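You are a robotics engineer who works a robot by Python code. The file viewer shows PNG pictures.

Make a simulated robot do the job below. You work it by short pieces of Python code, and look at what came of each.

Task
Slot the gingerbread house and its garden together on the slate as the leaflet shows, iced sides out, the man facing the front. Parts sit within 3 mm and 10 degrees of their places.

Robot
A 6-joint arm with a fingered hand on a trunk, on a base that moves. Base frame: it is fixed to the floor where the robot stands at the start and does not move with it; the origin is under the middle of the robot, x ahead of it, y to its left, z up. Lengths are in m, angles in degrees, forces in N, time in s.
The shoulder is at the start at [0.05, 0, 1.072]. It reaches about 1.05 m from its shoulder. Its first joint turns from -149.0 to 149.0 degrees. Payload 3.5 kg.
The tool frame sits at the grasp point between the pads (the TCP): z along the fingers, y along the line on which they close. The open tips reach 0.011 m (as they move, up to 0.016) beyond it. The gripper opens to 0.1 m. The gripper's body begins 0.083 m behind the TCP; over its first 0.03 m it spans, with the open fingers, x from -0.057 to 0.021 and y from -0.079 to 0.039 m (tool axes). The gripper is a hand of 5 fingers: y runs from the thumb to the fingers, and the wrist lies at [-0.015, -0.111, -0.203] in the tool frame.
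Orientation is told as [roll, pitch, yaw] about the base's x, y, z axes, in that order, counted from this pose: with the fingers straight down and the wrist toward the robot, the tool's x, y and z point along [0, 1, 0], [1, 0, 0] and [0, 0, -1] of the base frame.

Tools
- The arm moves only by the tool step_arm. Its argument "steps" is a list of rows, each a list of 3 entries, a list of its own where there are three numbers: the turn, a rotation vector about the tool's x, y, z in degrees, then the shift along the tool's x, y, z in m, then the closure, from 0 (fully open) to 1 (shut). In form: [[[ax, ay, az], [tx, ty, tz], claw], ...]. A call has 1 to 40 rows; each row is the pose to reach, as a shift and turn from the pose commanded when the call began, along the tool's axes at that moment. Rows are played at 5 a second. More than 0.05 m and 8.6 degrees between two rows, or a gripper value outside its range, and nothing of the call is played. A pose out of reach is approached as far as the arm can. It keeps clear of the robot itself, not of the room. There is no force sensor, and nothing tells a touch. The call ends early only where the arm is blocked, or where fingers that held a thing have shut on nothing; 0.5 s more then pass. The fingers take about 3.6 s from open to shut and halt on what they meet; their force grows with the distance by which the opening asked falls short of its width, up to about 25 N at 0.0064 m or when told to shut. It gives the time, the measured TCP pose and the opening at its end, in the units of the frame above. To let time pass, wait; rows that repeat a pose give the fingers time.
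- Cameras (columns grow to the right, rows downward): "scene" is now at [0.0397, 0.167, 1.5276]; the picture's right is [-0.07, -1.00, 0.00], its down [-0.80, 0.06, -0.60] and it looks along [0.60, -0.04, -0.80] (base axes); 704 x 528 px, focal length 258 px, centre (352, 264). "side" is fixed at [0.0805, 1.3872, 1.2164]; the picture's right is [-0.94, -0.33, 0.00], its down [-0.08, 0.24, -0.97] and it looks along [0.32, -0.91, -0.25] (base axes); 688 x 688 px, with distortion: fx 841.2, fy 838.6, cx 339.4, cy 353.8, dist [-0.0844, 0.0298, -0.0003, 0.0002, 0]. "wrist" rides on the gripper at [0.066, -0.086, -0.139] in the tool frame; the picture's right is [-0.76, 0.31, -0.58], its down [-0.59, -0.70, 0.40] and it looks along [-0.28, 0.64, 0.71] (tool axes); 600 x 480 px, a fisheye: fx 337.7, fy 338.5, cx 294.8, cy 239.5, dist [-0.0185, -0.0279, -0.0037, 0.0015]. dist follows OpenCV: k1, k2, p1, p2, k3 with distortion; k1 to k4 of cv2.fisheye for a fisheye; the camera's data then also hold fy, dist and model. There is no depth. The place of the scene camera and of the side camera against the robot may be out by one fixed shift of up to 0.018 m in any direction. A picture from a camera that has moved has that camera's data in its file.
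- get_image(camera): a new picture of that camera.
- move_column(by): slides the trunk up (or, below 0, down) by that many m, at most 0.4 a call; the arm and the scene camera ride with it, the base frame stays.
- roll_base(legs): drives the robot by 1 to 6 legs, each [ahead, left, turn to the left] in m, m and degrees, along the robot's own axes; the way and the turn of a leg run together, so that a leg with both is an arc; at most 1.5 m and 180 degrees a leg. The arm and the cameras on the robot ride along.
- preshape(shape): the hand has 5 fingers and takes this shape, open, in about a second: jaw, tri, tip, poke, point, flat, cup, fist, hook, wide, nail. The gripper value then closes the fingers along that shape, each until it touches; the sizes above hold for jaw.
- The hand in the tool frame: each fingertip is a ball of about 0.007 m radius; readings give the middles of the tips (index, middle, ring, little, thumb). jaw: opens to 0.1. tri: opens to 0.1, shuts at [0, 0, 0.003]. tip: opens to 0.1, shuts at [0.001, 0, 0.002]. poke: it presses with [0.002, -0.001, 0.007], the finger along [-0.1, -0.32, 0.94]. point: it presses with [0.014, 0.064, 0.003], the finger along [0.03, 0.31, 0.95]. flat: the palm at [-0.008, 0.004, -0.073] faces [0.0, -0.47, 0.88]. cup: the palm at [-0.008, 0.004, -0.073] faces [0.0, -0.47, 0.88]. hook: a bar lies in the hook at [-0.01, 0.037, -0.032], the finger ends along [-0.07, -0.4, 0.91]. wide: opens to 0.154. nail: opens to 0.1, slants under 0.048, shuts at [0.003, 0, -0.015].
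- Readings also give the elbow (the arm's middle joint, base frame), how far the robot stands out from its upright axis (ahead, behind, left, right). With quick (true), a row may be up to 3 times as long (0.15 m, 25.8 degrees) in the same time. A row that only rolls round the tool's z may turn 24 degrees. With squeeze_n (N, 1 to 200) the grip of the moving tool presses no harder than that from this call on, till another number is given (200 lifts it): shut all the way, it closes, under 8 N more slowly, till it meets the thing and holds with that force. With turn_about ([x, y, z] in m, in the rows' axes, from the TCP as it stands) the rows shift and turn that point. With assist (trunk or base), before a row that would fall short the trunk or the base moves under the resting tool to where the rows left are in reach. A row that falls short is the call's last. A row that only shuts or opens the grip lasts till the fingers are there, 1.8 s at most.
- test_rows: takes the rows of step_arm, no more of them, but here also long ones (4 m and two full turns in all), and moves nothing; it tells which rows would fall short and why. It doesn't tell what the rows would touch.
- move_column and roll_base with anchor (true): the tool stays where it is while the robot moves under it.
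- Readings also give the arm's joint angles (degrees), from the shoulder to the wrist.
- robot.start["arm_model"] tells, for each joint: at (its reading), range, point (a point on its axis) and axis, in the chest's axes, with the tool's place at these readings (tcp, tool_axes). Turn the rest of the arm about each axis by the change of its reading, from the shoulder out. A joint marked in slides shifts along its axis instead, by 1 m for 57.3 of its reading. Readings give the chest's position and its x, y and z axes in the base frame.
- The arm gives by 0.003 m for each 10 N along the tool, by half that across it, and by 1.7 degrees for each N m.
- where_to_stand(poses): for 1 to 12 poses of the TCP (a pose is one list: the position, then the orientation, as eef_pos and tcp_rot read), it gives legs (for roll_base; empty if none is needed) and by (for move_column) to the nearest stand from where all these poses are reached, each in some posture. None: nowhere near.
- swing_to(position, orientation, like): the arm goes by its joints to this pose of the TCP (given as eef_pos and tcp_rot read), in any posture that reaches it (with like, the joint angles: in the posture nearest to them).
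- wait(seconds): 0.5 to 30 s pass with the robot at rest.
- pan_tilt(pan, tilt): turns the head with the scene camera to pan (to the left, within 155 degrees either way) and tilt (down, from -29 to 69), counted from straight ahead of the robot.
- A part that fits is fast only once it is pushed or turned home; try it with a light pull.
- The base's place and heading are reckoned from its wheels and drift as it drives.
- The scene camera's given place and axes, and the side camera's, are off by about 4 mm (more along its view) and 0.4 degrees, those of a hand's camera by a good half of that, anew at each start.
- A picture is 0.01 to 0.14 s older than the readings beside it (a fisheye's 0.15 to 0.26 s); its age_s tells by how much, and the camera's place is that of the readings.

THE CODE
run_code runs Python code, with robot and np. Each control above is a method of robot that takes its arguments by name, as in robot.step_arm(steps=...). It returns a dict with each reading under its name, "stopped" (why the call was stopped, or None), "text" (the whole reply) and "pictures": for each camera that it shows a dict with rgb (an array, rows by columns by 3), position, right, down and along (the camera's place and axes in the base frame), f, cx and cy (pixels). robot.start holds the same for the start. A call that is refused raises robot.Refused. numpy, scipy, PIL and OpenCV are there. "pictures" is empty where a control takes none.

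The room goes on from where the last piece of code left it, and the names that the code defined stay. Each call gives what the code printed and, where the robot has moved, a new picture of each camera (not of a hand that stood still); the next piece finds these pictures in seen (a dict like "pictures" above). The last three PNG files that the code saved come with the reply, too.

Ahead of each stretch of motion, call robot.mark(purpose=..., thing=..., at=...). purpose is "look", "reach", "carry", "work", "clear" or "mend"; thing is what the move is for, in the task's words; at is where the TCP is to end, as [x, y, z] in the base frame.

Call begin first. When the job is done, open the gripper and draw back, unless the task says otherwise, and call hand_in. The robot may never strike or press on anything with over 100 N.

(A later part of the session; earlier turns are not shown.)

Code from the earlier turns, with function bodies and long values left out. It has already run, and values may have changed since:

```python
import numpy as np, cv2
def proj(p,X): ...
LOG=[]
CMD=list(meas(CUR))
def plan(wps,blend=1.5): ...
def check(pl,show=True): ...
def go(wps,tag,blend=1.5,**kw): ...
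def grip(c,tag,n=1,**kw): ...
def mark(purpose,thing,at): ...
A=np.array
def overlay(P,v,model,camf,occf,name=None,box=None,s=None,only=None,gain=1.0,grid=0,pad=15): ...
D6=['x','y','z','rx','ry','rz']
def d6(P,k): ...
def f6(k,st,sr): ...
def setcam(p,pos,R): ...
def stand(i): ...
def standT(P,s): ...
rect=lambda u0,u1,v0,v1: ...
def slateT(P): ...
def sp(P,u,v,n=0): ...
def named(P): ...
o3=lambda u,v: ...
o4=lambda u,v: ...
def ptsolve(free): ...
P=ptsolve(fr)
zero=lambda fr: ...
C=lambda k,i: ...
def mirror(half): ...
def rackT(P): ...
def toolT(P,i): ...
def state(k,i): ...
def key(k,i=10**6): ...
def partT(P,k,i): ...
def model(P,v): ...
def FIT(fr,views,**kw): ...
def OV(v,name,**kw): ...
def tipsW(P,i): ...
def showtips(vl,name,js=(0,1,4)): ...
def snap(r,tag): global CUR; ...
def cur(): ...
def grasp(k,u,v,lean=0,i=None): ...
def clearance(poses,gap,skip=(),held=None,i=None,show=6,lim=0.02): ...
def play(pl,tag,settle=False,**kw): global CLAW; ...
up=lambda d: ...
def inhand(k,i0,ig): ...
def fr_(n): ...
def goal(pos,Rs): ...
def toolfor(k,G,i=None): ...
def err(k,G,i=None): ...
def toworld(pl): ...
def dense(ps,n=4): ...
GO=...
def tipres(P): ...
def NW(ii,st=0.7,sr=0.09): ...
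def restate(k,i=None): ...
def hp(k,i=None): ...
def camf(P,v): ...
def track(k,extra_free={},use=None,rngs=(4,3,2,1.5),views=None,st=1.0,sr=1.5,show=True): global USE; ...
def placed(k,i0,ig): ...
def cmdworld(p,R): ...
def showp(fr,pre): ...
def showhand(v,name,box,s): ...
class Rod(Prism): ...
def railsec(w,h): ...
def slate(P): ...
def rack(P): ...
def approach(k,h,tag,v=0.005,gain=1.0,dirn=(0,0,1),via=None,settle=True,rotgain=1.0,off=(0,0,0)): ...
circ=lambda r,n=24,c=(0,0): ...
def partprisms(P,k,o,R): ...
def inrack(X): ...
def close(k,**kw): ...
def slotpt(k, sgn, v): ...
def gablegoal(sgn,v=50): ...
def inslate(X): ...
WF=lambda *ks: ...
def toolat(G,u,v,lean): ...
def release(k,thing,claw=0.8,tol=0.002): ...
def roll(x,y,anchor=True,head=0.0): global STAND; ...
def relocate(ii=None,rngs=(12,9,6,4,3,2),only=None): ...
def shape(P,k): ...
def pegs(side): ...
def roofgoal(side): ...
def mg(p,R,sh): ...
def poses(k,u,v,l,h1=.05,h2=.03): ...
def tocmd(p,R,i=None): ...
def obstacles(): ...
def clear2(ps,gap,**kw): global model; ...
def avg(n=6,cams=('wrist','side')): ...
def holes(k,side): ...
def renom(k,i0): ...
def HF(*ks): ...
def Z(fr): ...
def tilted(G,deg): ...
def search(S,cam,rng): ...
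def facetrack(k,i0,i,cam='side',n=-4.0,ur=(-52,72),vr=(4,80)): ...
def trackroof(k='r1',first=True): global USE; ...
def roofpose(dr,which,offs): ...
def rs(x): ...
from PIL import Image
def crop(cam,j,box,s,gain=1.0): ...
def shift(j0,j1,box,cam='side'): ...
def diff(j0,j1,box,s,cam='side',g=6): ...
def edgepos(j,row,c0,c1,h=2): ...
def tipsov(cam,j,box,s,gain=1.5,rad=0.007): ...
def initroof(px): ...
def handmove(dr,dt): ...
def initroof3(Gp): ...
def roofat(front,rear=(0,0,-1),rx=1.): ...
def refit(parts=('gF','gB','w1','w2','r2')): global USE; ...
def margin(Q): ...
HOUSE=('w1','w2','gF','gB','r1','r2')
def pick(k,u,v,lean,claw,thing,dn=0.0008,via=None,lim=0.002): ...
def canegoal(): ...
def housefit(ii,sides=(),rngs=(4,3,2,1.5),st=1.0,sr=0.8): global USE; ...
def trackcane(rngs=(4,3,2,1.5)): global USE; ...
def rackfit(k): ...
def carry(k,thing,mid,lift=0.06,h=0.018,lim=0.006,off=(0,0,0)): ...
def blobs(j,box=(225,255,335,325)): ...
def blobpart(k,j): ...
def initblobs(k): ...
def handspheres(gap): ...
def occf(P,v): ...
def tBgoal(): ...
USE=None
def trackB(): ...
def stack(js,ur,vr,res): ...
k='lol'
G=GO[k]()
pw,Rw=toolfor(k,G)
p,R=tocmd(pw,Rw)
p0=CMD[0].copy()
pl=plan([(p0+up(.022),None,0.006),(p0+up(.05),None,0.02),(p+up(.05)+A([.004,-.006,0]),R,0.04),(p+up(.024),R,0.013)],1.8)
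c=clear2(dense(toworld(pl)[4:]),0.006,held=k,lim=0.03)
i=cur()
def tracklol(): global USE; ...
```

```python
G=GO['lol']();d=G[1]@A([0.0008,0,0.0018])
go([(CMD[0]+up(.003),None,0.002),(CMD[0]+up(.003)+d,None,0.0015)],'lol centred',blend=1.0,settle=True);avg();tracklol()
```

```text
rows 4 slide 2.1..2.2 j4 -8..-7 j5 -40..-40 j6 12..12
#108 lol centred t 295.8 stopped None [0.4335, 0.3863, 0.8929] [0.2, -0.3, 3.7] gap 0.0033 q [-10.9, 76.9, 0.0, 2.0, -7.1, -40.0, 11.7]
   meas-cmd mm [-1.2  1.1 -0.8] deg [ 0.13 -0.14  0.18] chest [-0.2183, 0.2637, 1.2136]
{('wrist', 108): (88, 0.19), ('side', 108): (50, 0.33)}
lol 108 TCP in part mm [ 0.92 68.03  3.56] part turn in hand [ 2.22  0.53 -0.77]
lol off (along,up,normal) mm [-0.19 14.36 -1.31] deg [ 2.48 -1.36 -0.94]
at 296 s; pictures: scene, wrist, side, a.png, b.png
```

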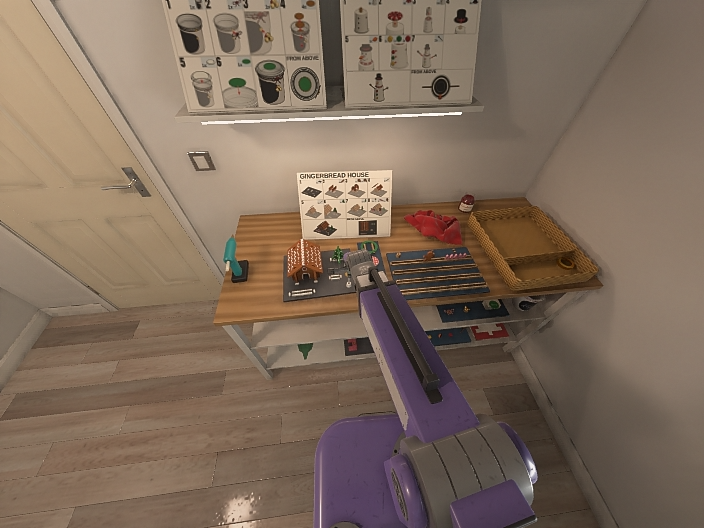

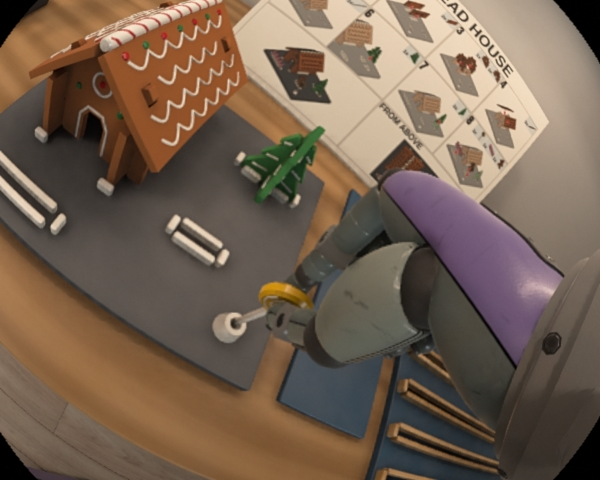

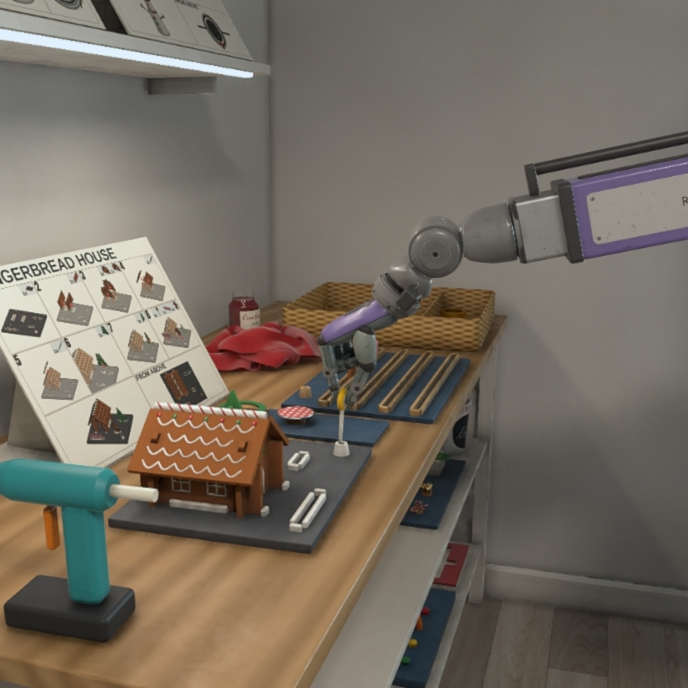

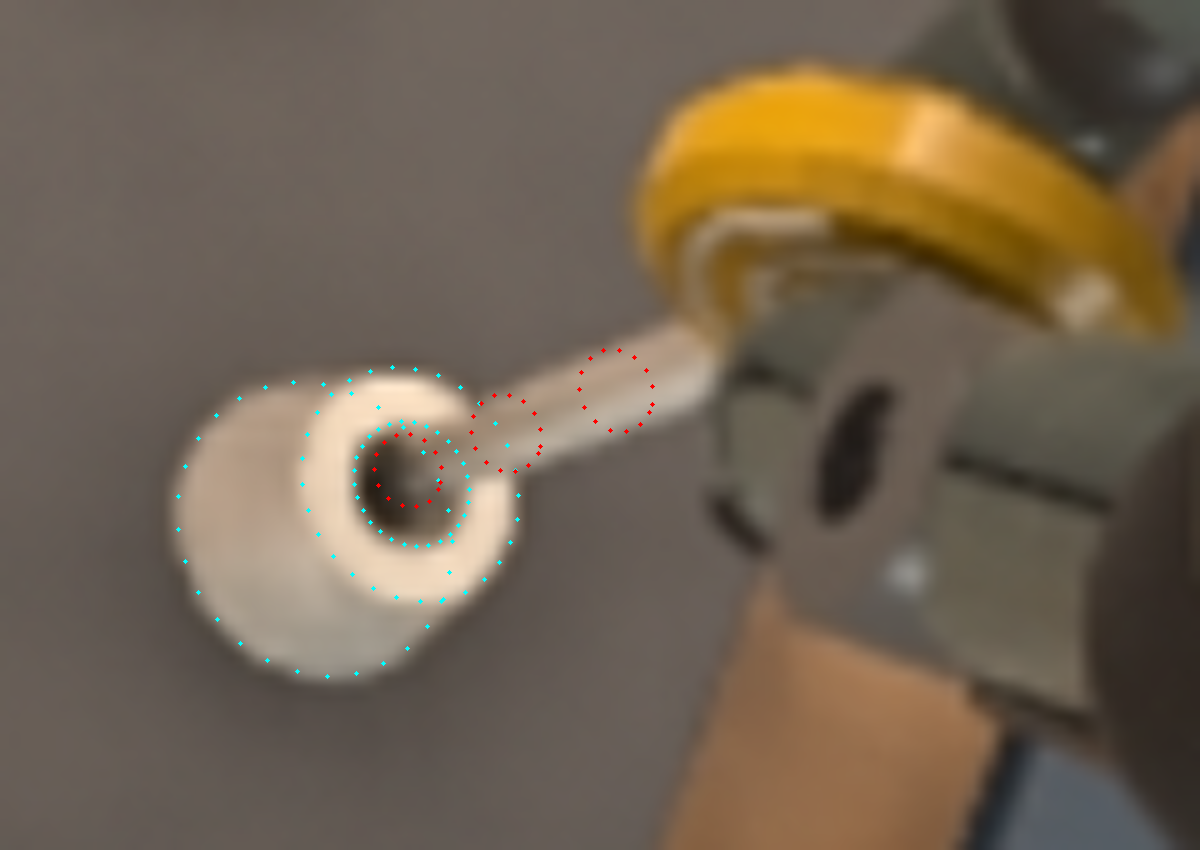

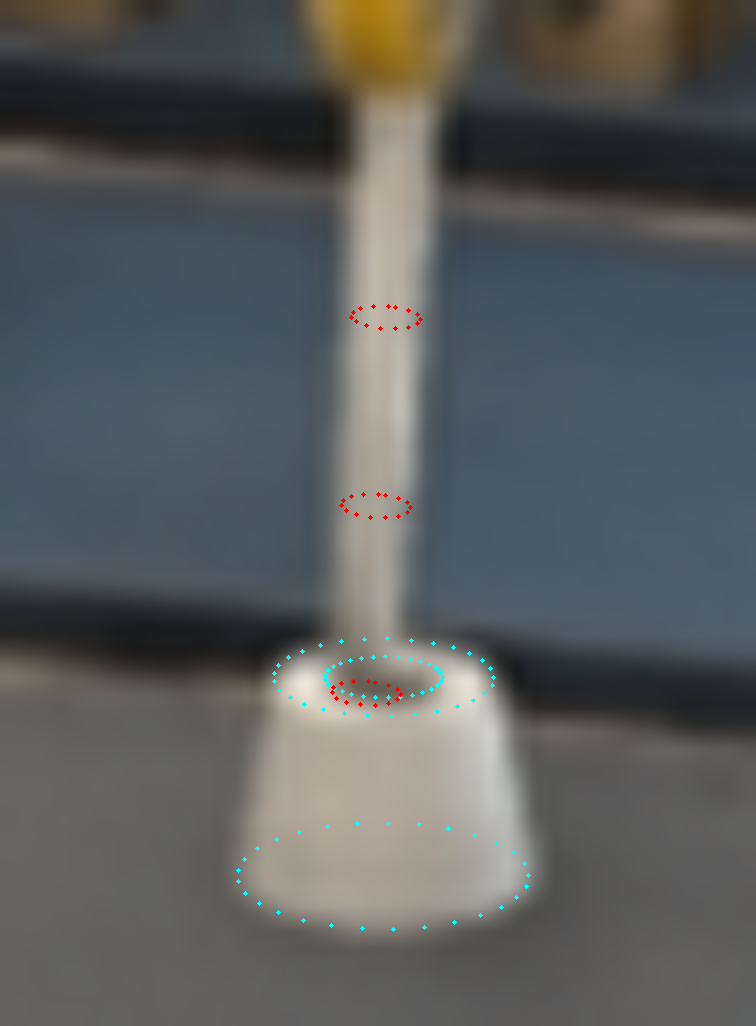

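```python
approach('lol',0.0132,'lol straight',v=0.0015,gain=1.0,off=(0,0,0.7),rotgain=0.85);avg();tracklol()
```

```text
rows 2 slide 2.3..2.5 j4 -7..-7 j5 -43..-41 j6 10..11
#109 lol straight t 297.5 stopped None [0.4348, 0.3873, 0.8921] [-0.6, 2.0, 4.4] gap 0.0033 q [-11.0, 77.6, 0.0, 2.4, -6.6, -43.0, 10.3]
   meas-cmd mm [-0.3  1.4 -0.6] deg [ 0.16  0.08 -0.26] chest [-0.2183, 0.2637, 1.2136]
{('wrist', 109): (88, 0.24), ('side', 109): (49, 0.31)}
lol 109 TCP in part mm [ 0.94 68.02  3.47] part turn in hand [ 2.36 -0.04 -0.74]
lol off (along,up,normal) mm [ 0.15 13.88  0.95] deg [ 0.28 -1.16 -0.17]
at 298 s; pictures: scene, wrist, side, a.png, b.png
```

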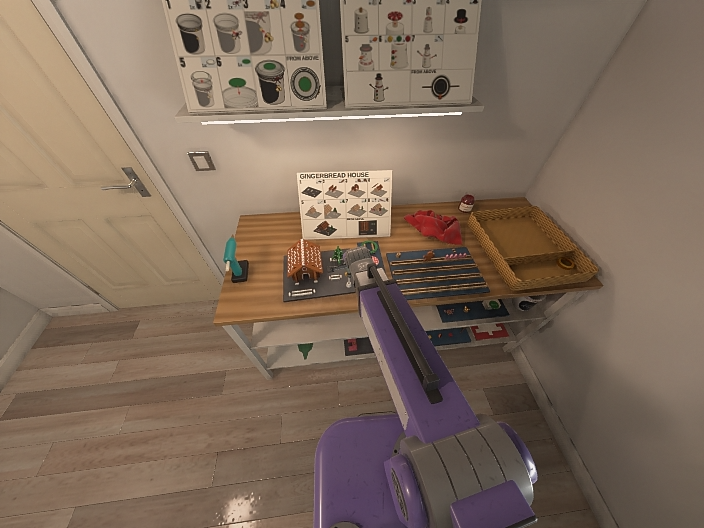

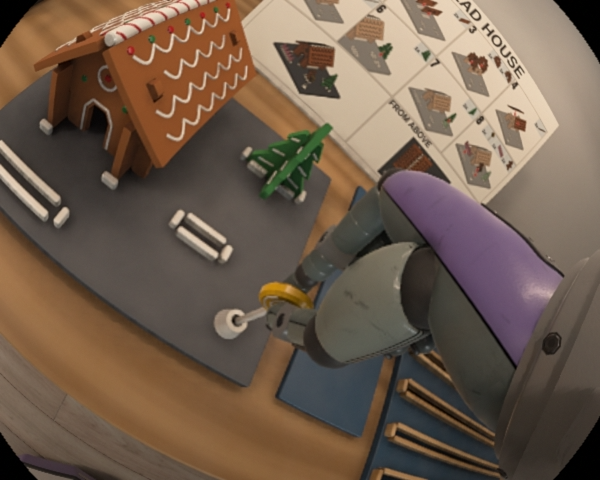

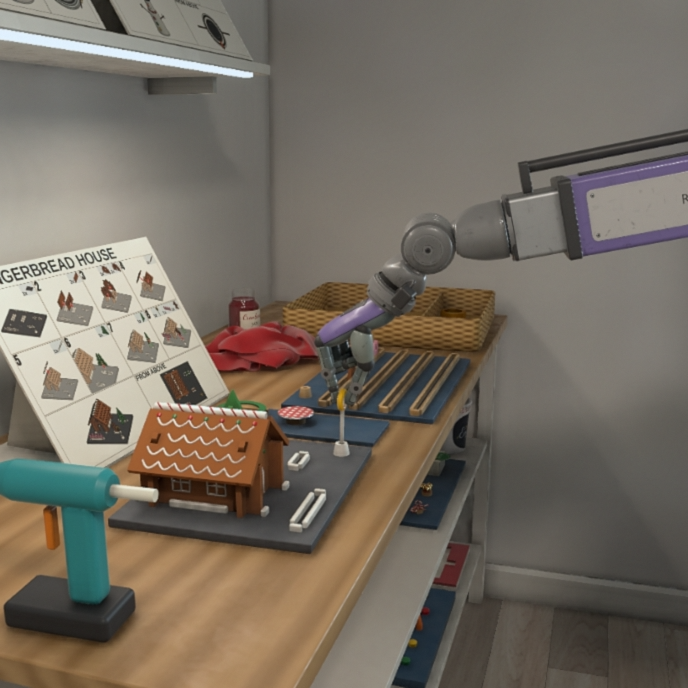

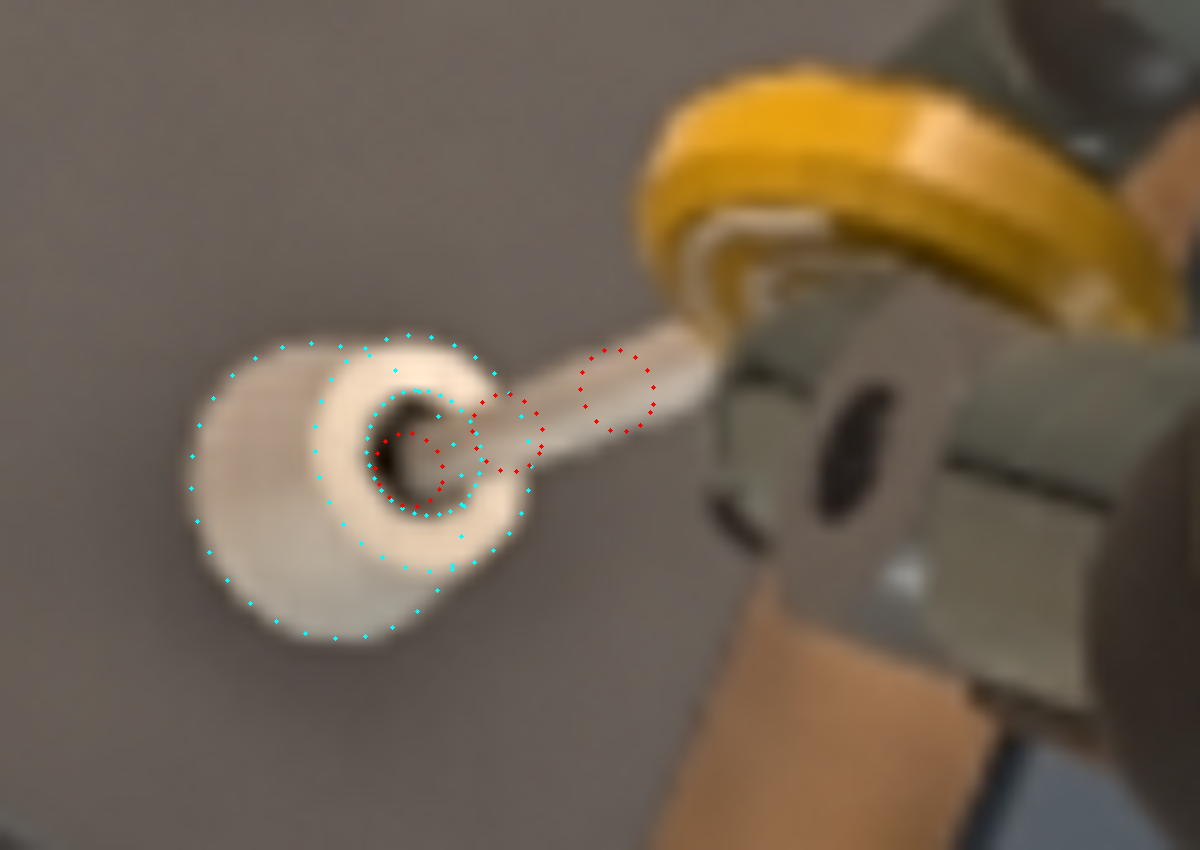

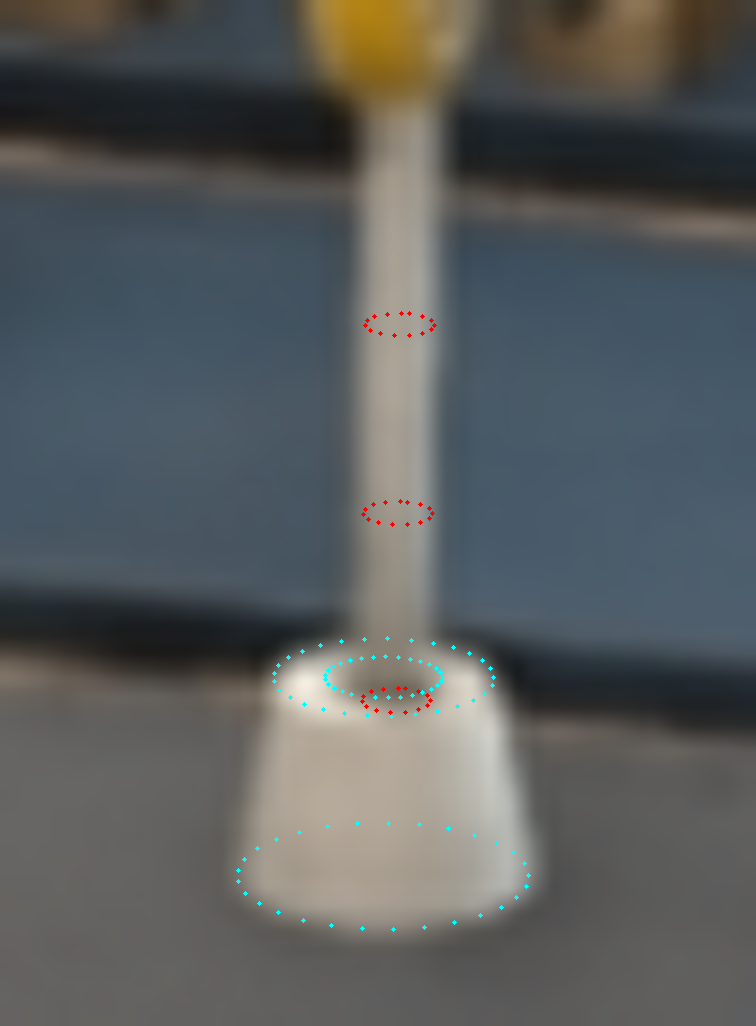

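```python
print(err('lol',GO['lol']()))
```

```text
lol off (along,up,normal) mm [ 0.15 13.88  0.95] deg [ 0.28 -1.16 -0.17]
None
at 298 s; pictures: none, as the robot has not moved
```

```python
mark('carry','lollipop',toolfor('lol',GO['lol']())[0])
approach('lol',0.007,'lol lower',v=0.002,gain=0.6,rotgain=0); avg(); tracklol()
```

```text
rows 5 slide 2.5..2.6 j4 -7..-7 j5 -43..-42 j6 10..10
#110 lol lower t 299.2 stopped None [0.4352, 0.3873, 0.8874] [-0.5, 2.1, 4.5] gap 0.0033 q [-10.9, 76.9, 0.0, 2.5, -6.7, -42.4, 10.4]
   meas-cmd mm [-0.5  1.2  1.6] deg [ 0.26  0.19 -0.17] chest [-0.2183, 0.2637, 1.2136]
{('wrist', 110): (89, 0.3), ('side', 110): (51, 0.41)}
lol 110 TCP in part mm [ 0.96 67.82  3.29] part turn in hand [ 2.54 -0.37 -1.53]
lol off (along,up,normal) mm [-0.28  7.34  0.44] deg [ 0.48 -1.5  -0.96]
at 299 s; pictures: scene, wrist, side, a.png, b.png
```

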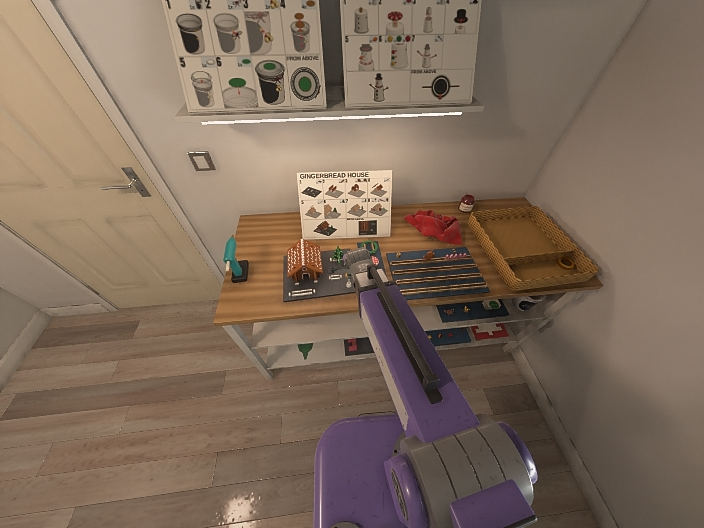

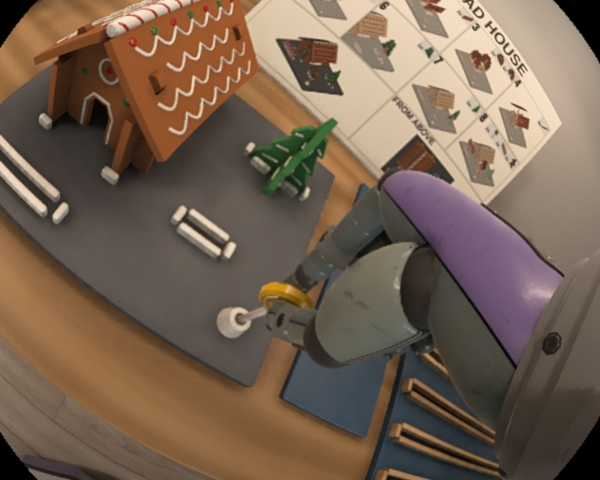

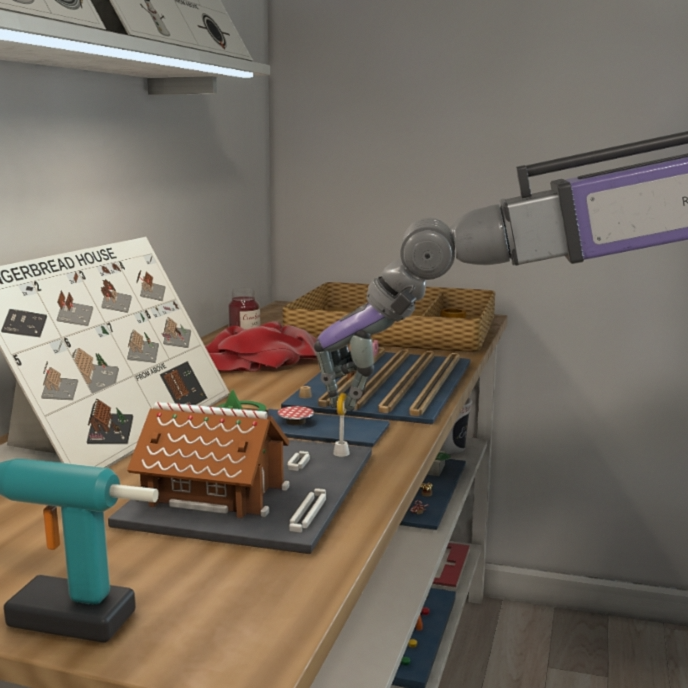

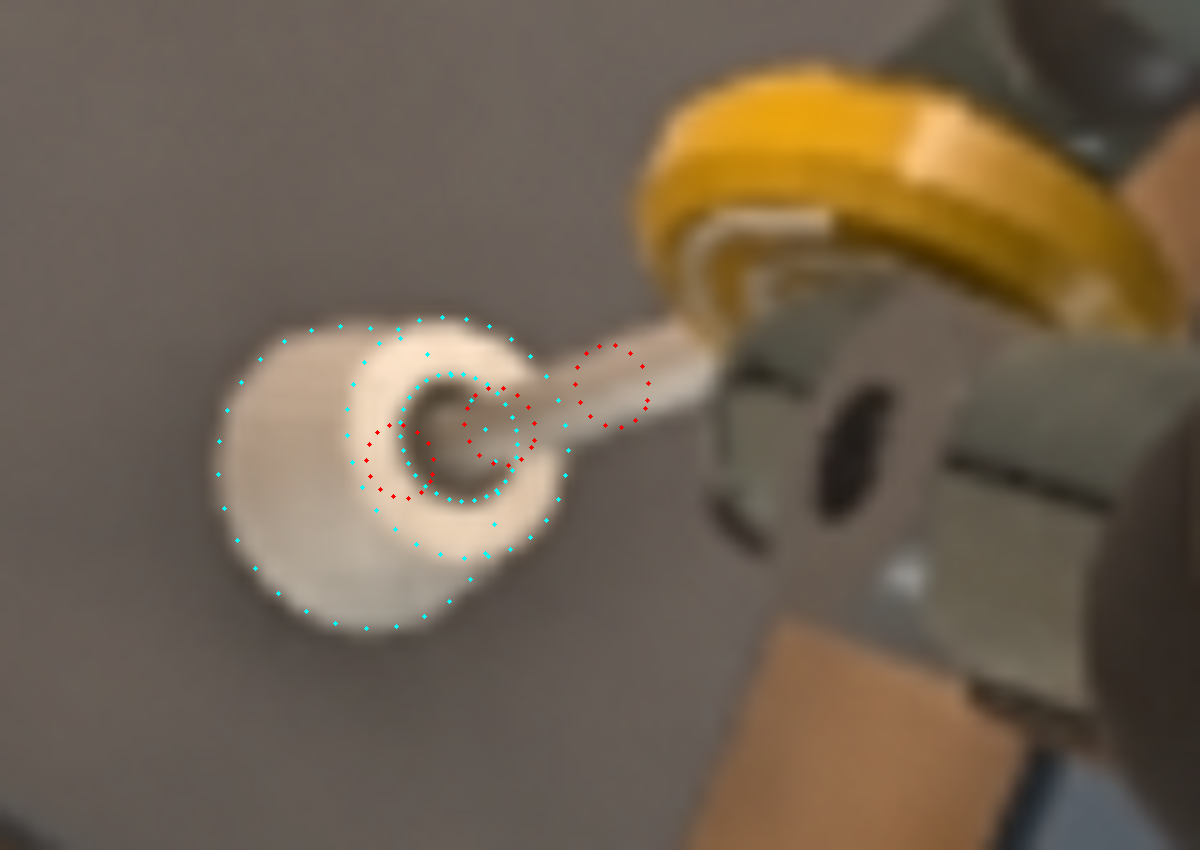

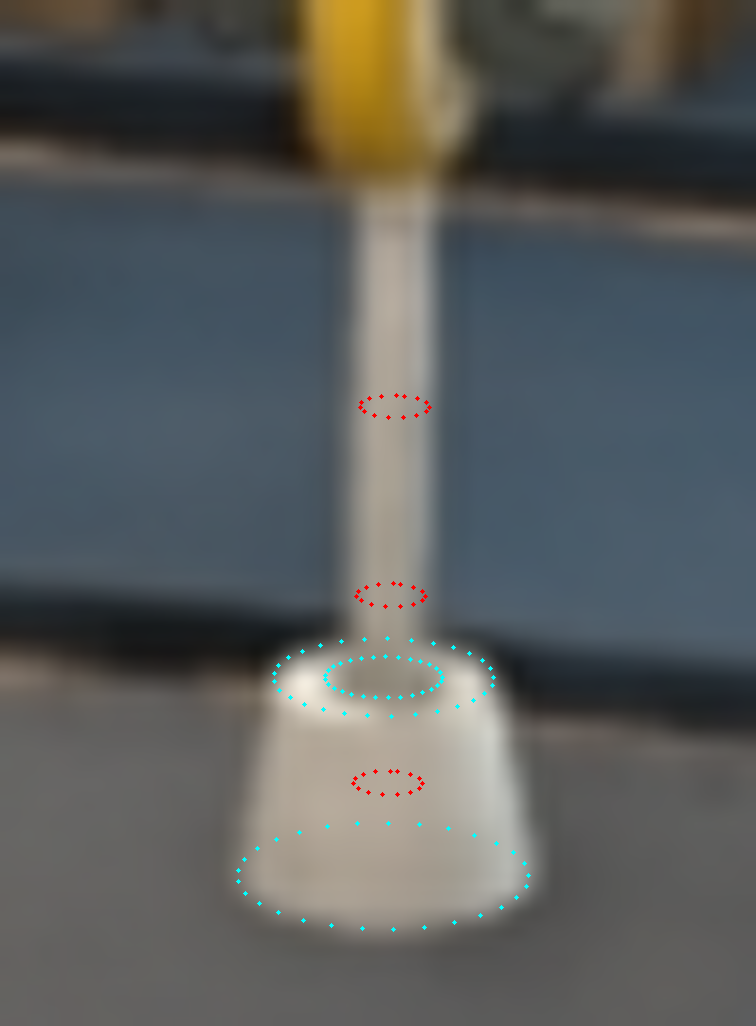

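```python
for j in range(105,111):
    r=LOG[j];print(j,r['eef_pos'],np.round((A(r['eef_pos'])-r['cmd'][0])*1000,1),np.round([P.get('nw%d.%s'%(j,a),0) for a in D6],2))
print(shift(109,110,(334,388,350,420)), shift(109,110,(320,300,390,350)))
```

```text
105 [0.584, 0.1587, 0.8771] [-0.8  1.5  0.4] [ 0.63  0.5   0.02 -0.06  0.04 -0.09]
106 [0.4345, 0.3878, 0.9023] [-1.7  1.6 -0.3] [-1.04  0.26  0.48  0.07  0.06  0.08]
107 [0.4358, 0.3878, 0.8929] [-0.6  1.6  2.2] [-0.59  0.15  0.6   0.07  0.1   0.15]
108 [0.4335, 0.3863, 0.8929] [-1.2  1.1 -0.8] [-0.38  0.41  0.67 -0.06  0.13  0.12]
109 [0.4348, 0.3873, 0.8921] [-0.3  1.4 -0.6] [-0.16 -0.78  1.09  0.04  0.16  0.16]
110 [0.4352, 0.3873, 0.8874] [-0.5  1.2  1.6] [-0.31 -0.8   0.43  0.05  0.19  0.03]
(0.88, array([-0.16,  4.27])) (0.92, array([-0.19,  4.91]))
at 299 s; pictures: none, as the robot has not moved
```

```python
print(shift(109,110,(258,280,315,310),'wrist'), shift(109,110,(270,300,330,360),'wrist'))
ims=[crop('wrist',j,(205,265,325,350),6,1.1) for j in(109,110)]
Image.fromarray(np.hstack(ims)).save('a.png')
ims=[crop('side',j,(315,375,370,465),10,1.1) for j in(106,109,110)]
Image.fromarray(np.hstack(ims)).save('b.png')
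OV(('side',110),'c.png',box=(315,380,370,465),s=12,gain=1.1,only=['lol'])
for j in range(106,111): print(j, np.round(partT(P,'lol',j)[0]*1000,1))
```

```text
(0.992, array([0.01, 0.04])) (0.934, array([0.45, 0.34]))
106 [440.1 381.4 835.5]
107 [441.7 382.2 825.7]
108 [441.  381.4 826.4]
109 [438.7 380.9 825.9]
110 [439.2 381.3 819.3]
at 299 s; pictures: a.png, b.png, c.png
```

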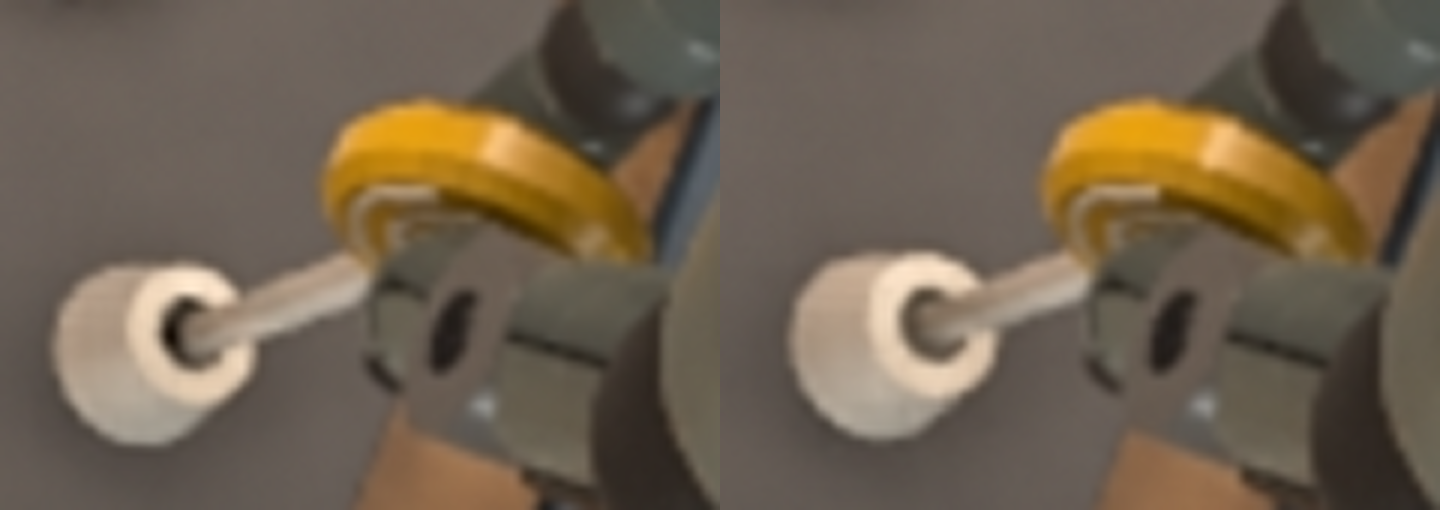

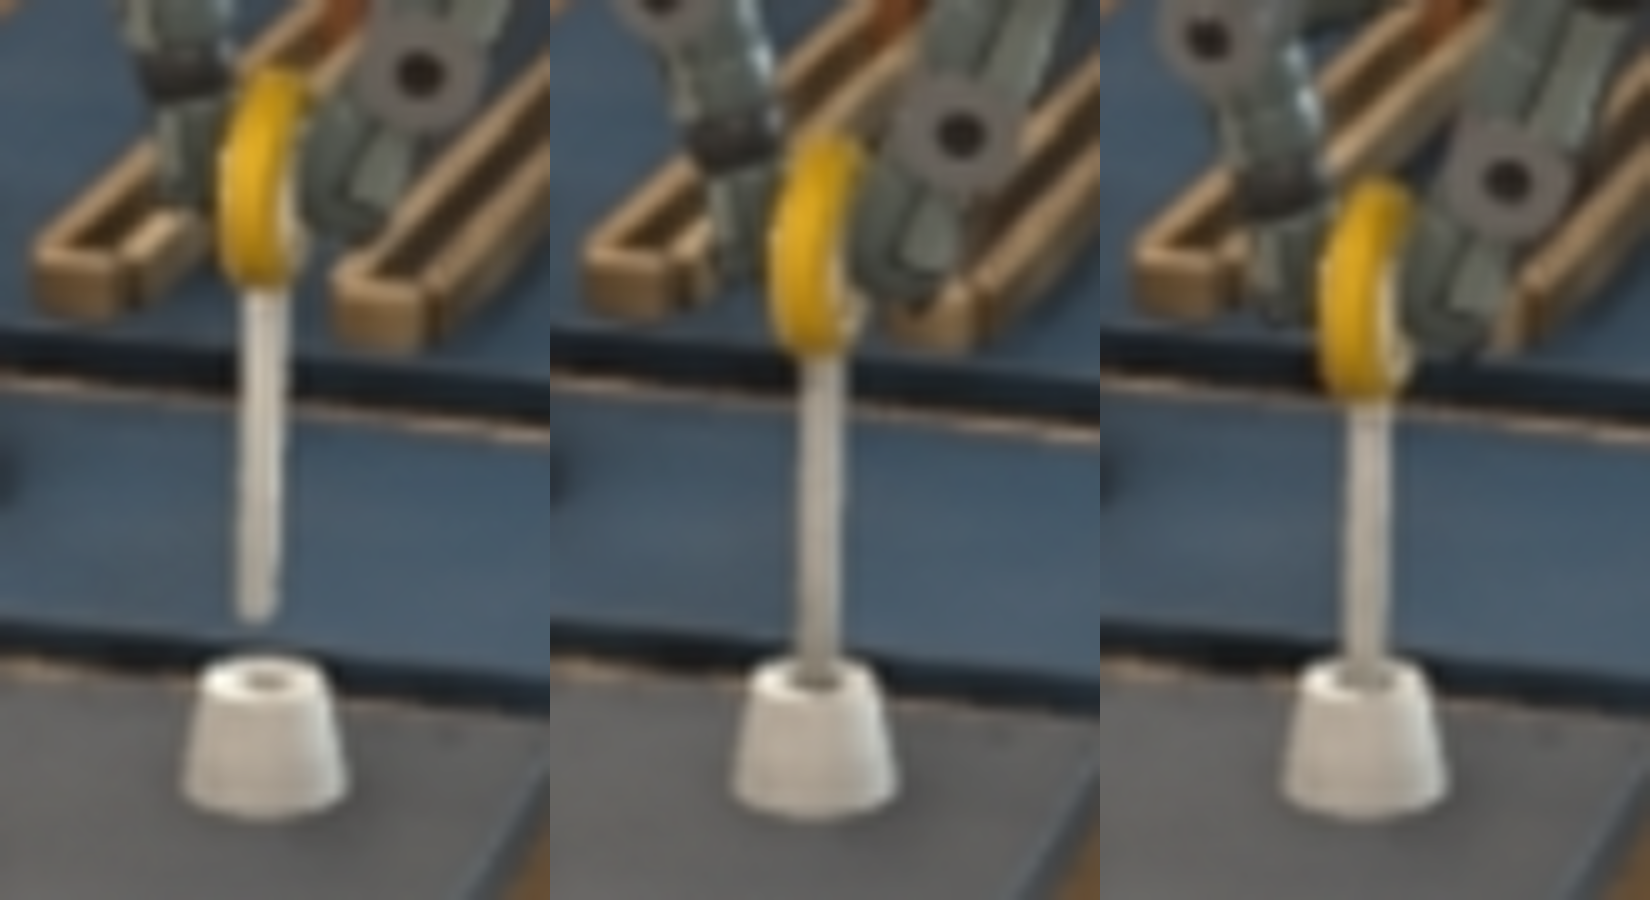

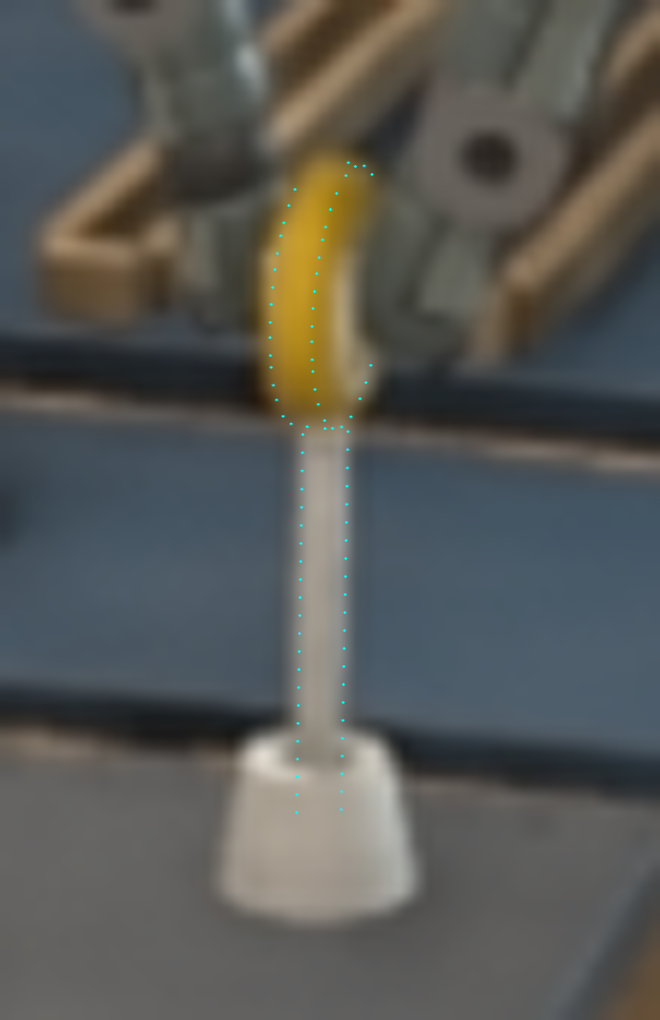

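```python
approach('lol',0.0005,'lol down',v=0.002,gain=0.3,rotgain=0); avg(); tracklol()
print(shift(110,111,(258,280,315,310),'wrist'),shift(110,111,(320,305,390,355)))
```

```text
rows 5 slide 2.6..2.7 j4 -7..-7 j5 -42..-41 j6 10..11
#111 lol down t 300.9 stopped None [0.4353, 0.388, 0.8803] [-0.6, 2.1, 4.4] gap 0.0033 q [-11.0, 76.2, 0.0, 2.6, -6.8, -41.7, 10.6]
   meas-cmd mm [-0.5  2.   1.3] deg [ 0.16  0.18 -0.26] chest [-0.2183, 0.2637, 1.2136]
{('wrist', 111): (85, 0.27), ('side', 111): (48, 0.46)}
lol 111 TCP in part mm [ 1.04 67.68  3.2 ] part turn in hand [ 2.31 -0.2  -1.19]
lol off (along,up,normal) mm [-0.82  0.69  0.55] deg [ 0.23 -1.31 -0.62]
(0.991, array([-0.01,  0.02])) (0.9, array([-0.31,  5.2 ]))
at 301 s; pictures: scene, wrist, side, a.png, b.png
```

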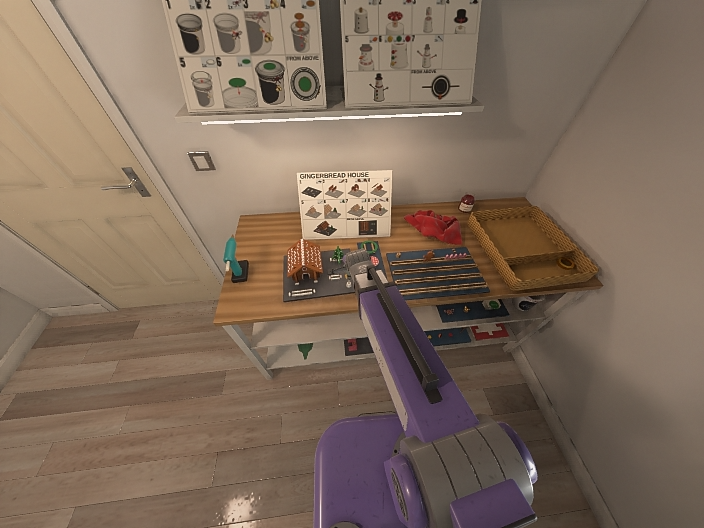

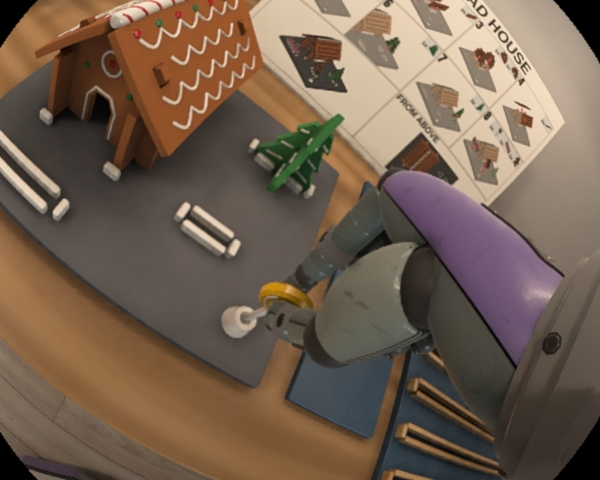

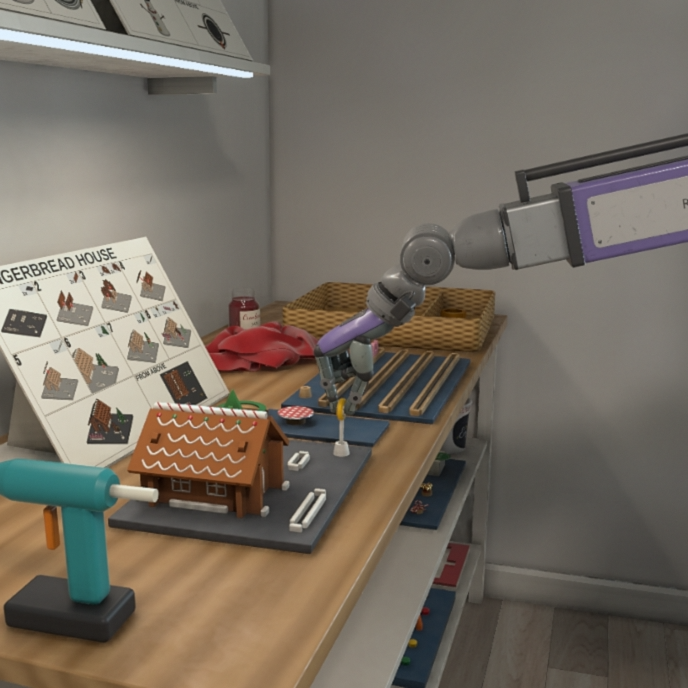

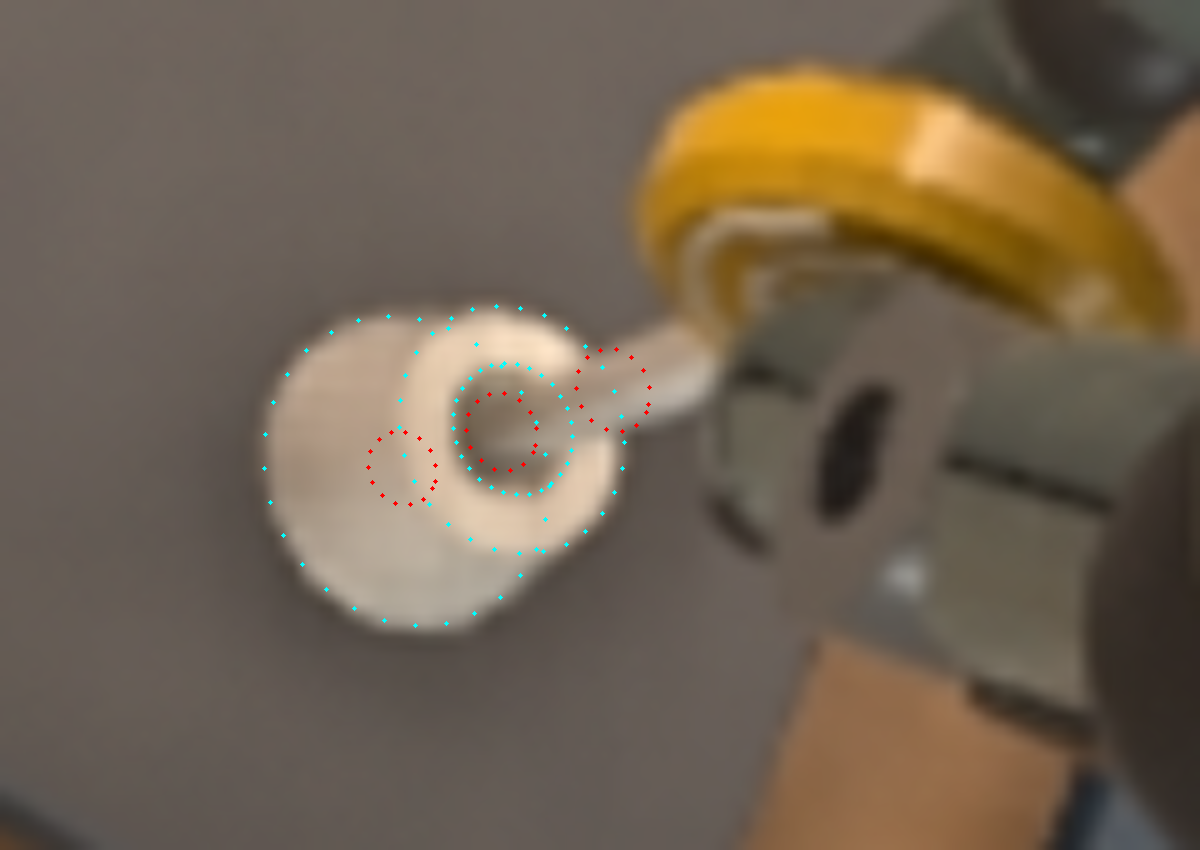

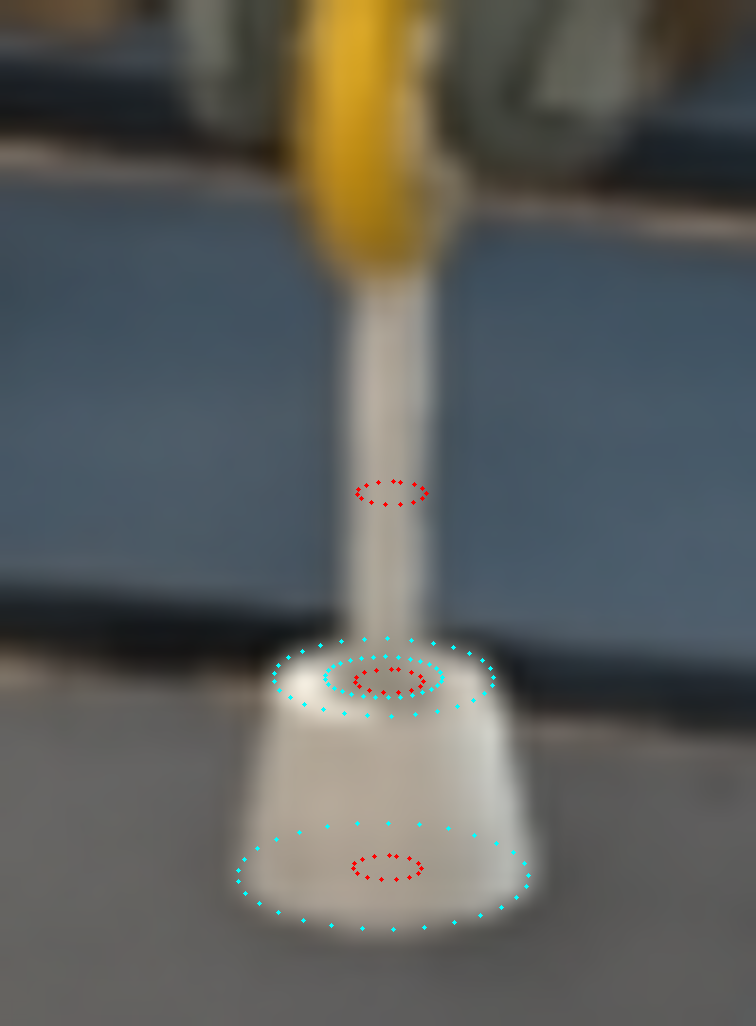

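```python
mark('clear','lollipop',CMD[0]+up(0.04)); ig=cur()
grip(0.78,'release lol',settle=True); avg(); placed('lol',cur(),ig); tracklol()
ims=[crop('side',j,(315,380,370,465),10,1.1) for j in(111,112)]
Image.fromarray(np.hstack(ims)).save('c.png')
```

```text
rows 1 slide 2.7..2.7 j4 -7..-7 j5 -41..-41 j6 11..11
#112 release lol t 303.2 stopped None [0.4353, 0.388, 0.8803] [-0.7, 2.0, 4.3] gap 0.0251 q [-11.0, 76.2, 0.0, 2.6, -6.8, -41.7, 10.6]
   meas-cmd mm [-0.5  2.   1.3] deg [ 0.07  0.07 -0.36] chest [-0.2183, 0.2637, 1.2136]
   tips [[0.0007, 0.0186, 0.0043], [-0.0093, -0.0121, -0.0318], [-0.024, -0.017, -0.04], [-0.0333, -0.0158, -0.0489], [0.0008, -0.0187, 0.0033]]
{('wrist', 112): (86, 0.32), ('side', 112): (55, 0.38)}
lol 112 TCP in part mm [ 0.27 68.79  3.44] part turn in hand [ 1.09 -1.17 -2.16]
lol off (along,up,normal) mm [-1.17 -0.41  1.71] deg [-0.98 -2.3  -1.6 ]
at 303 s; pictures: scene, wrist, side, a.png, b.png, c.png
```

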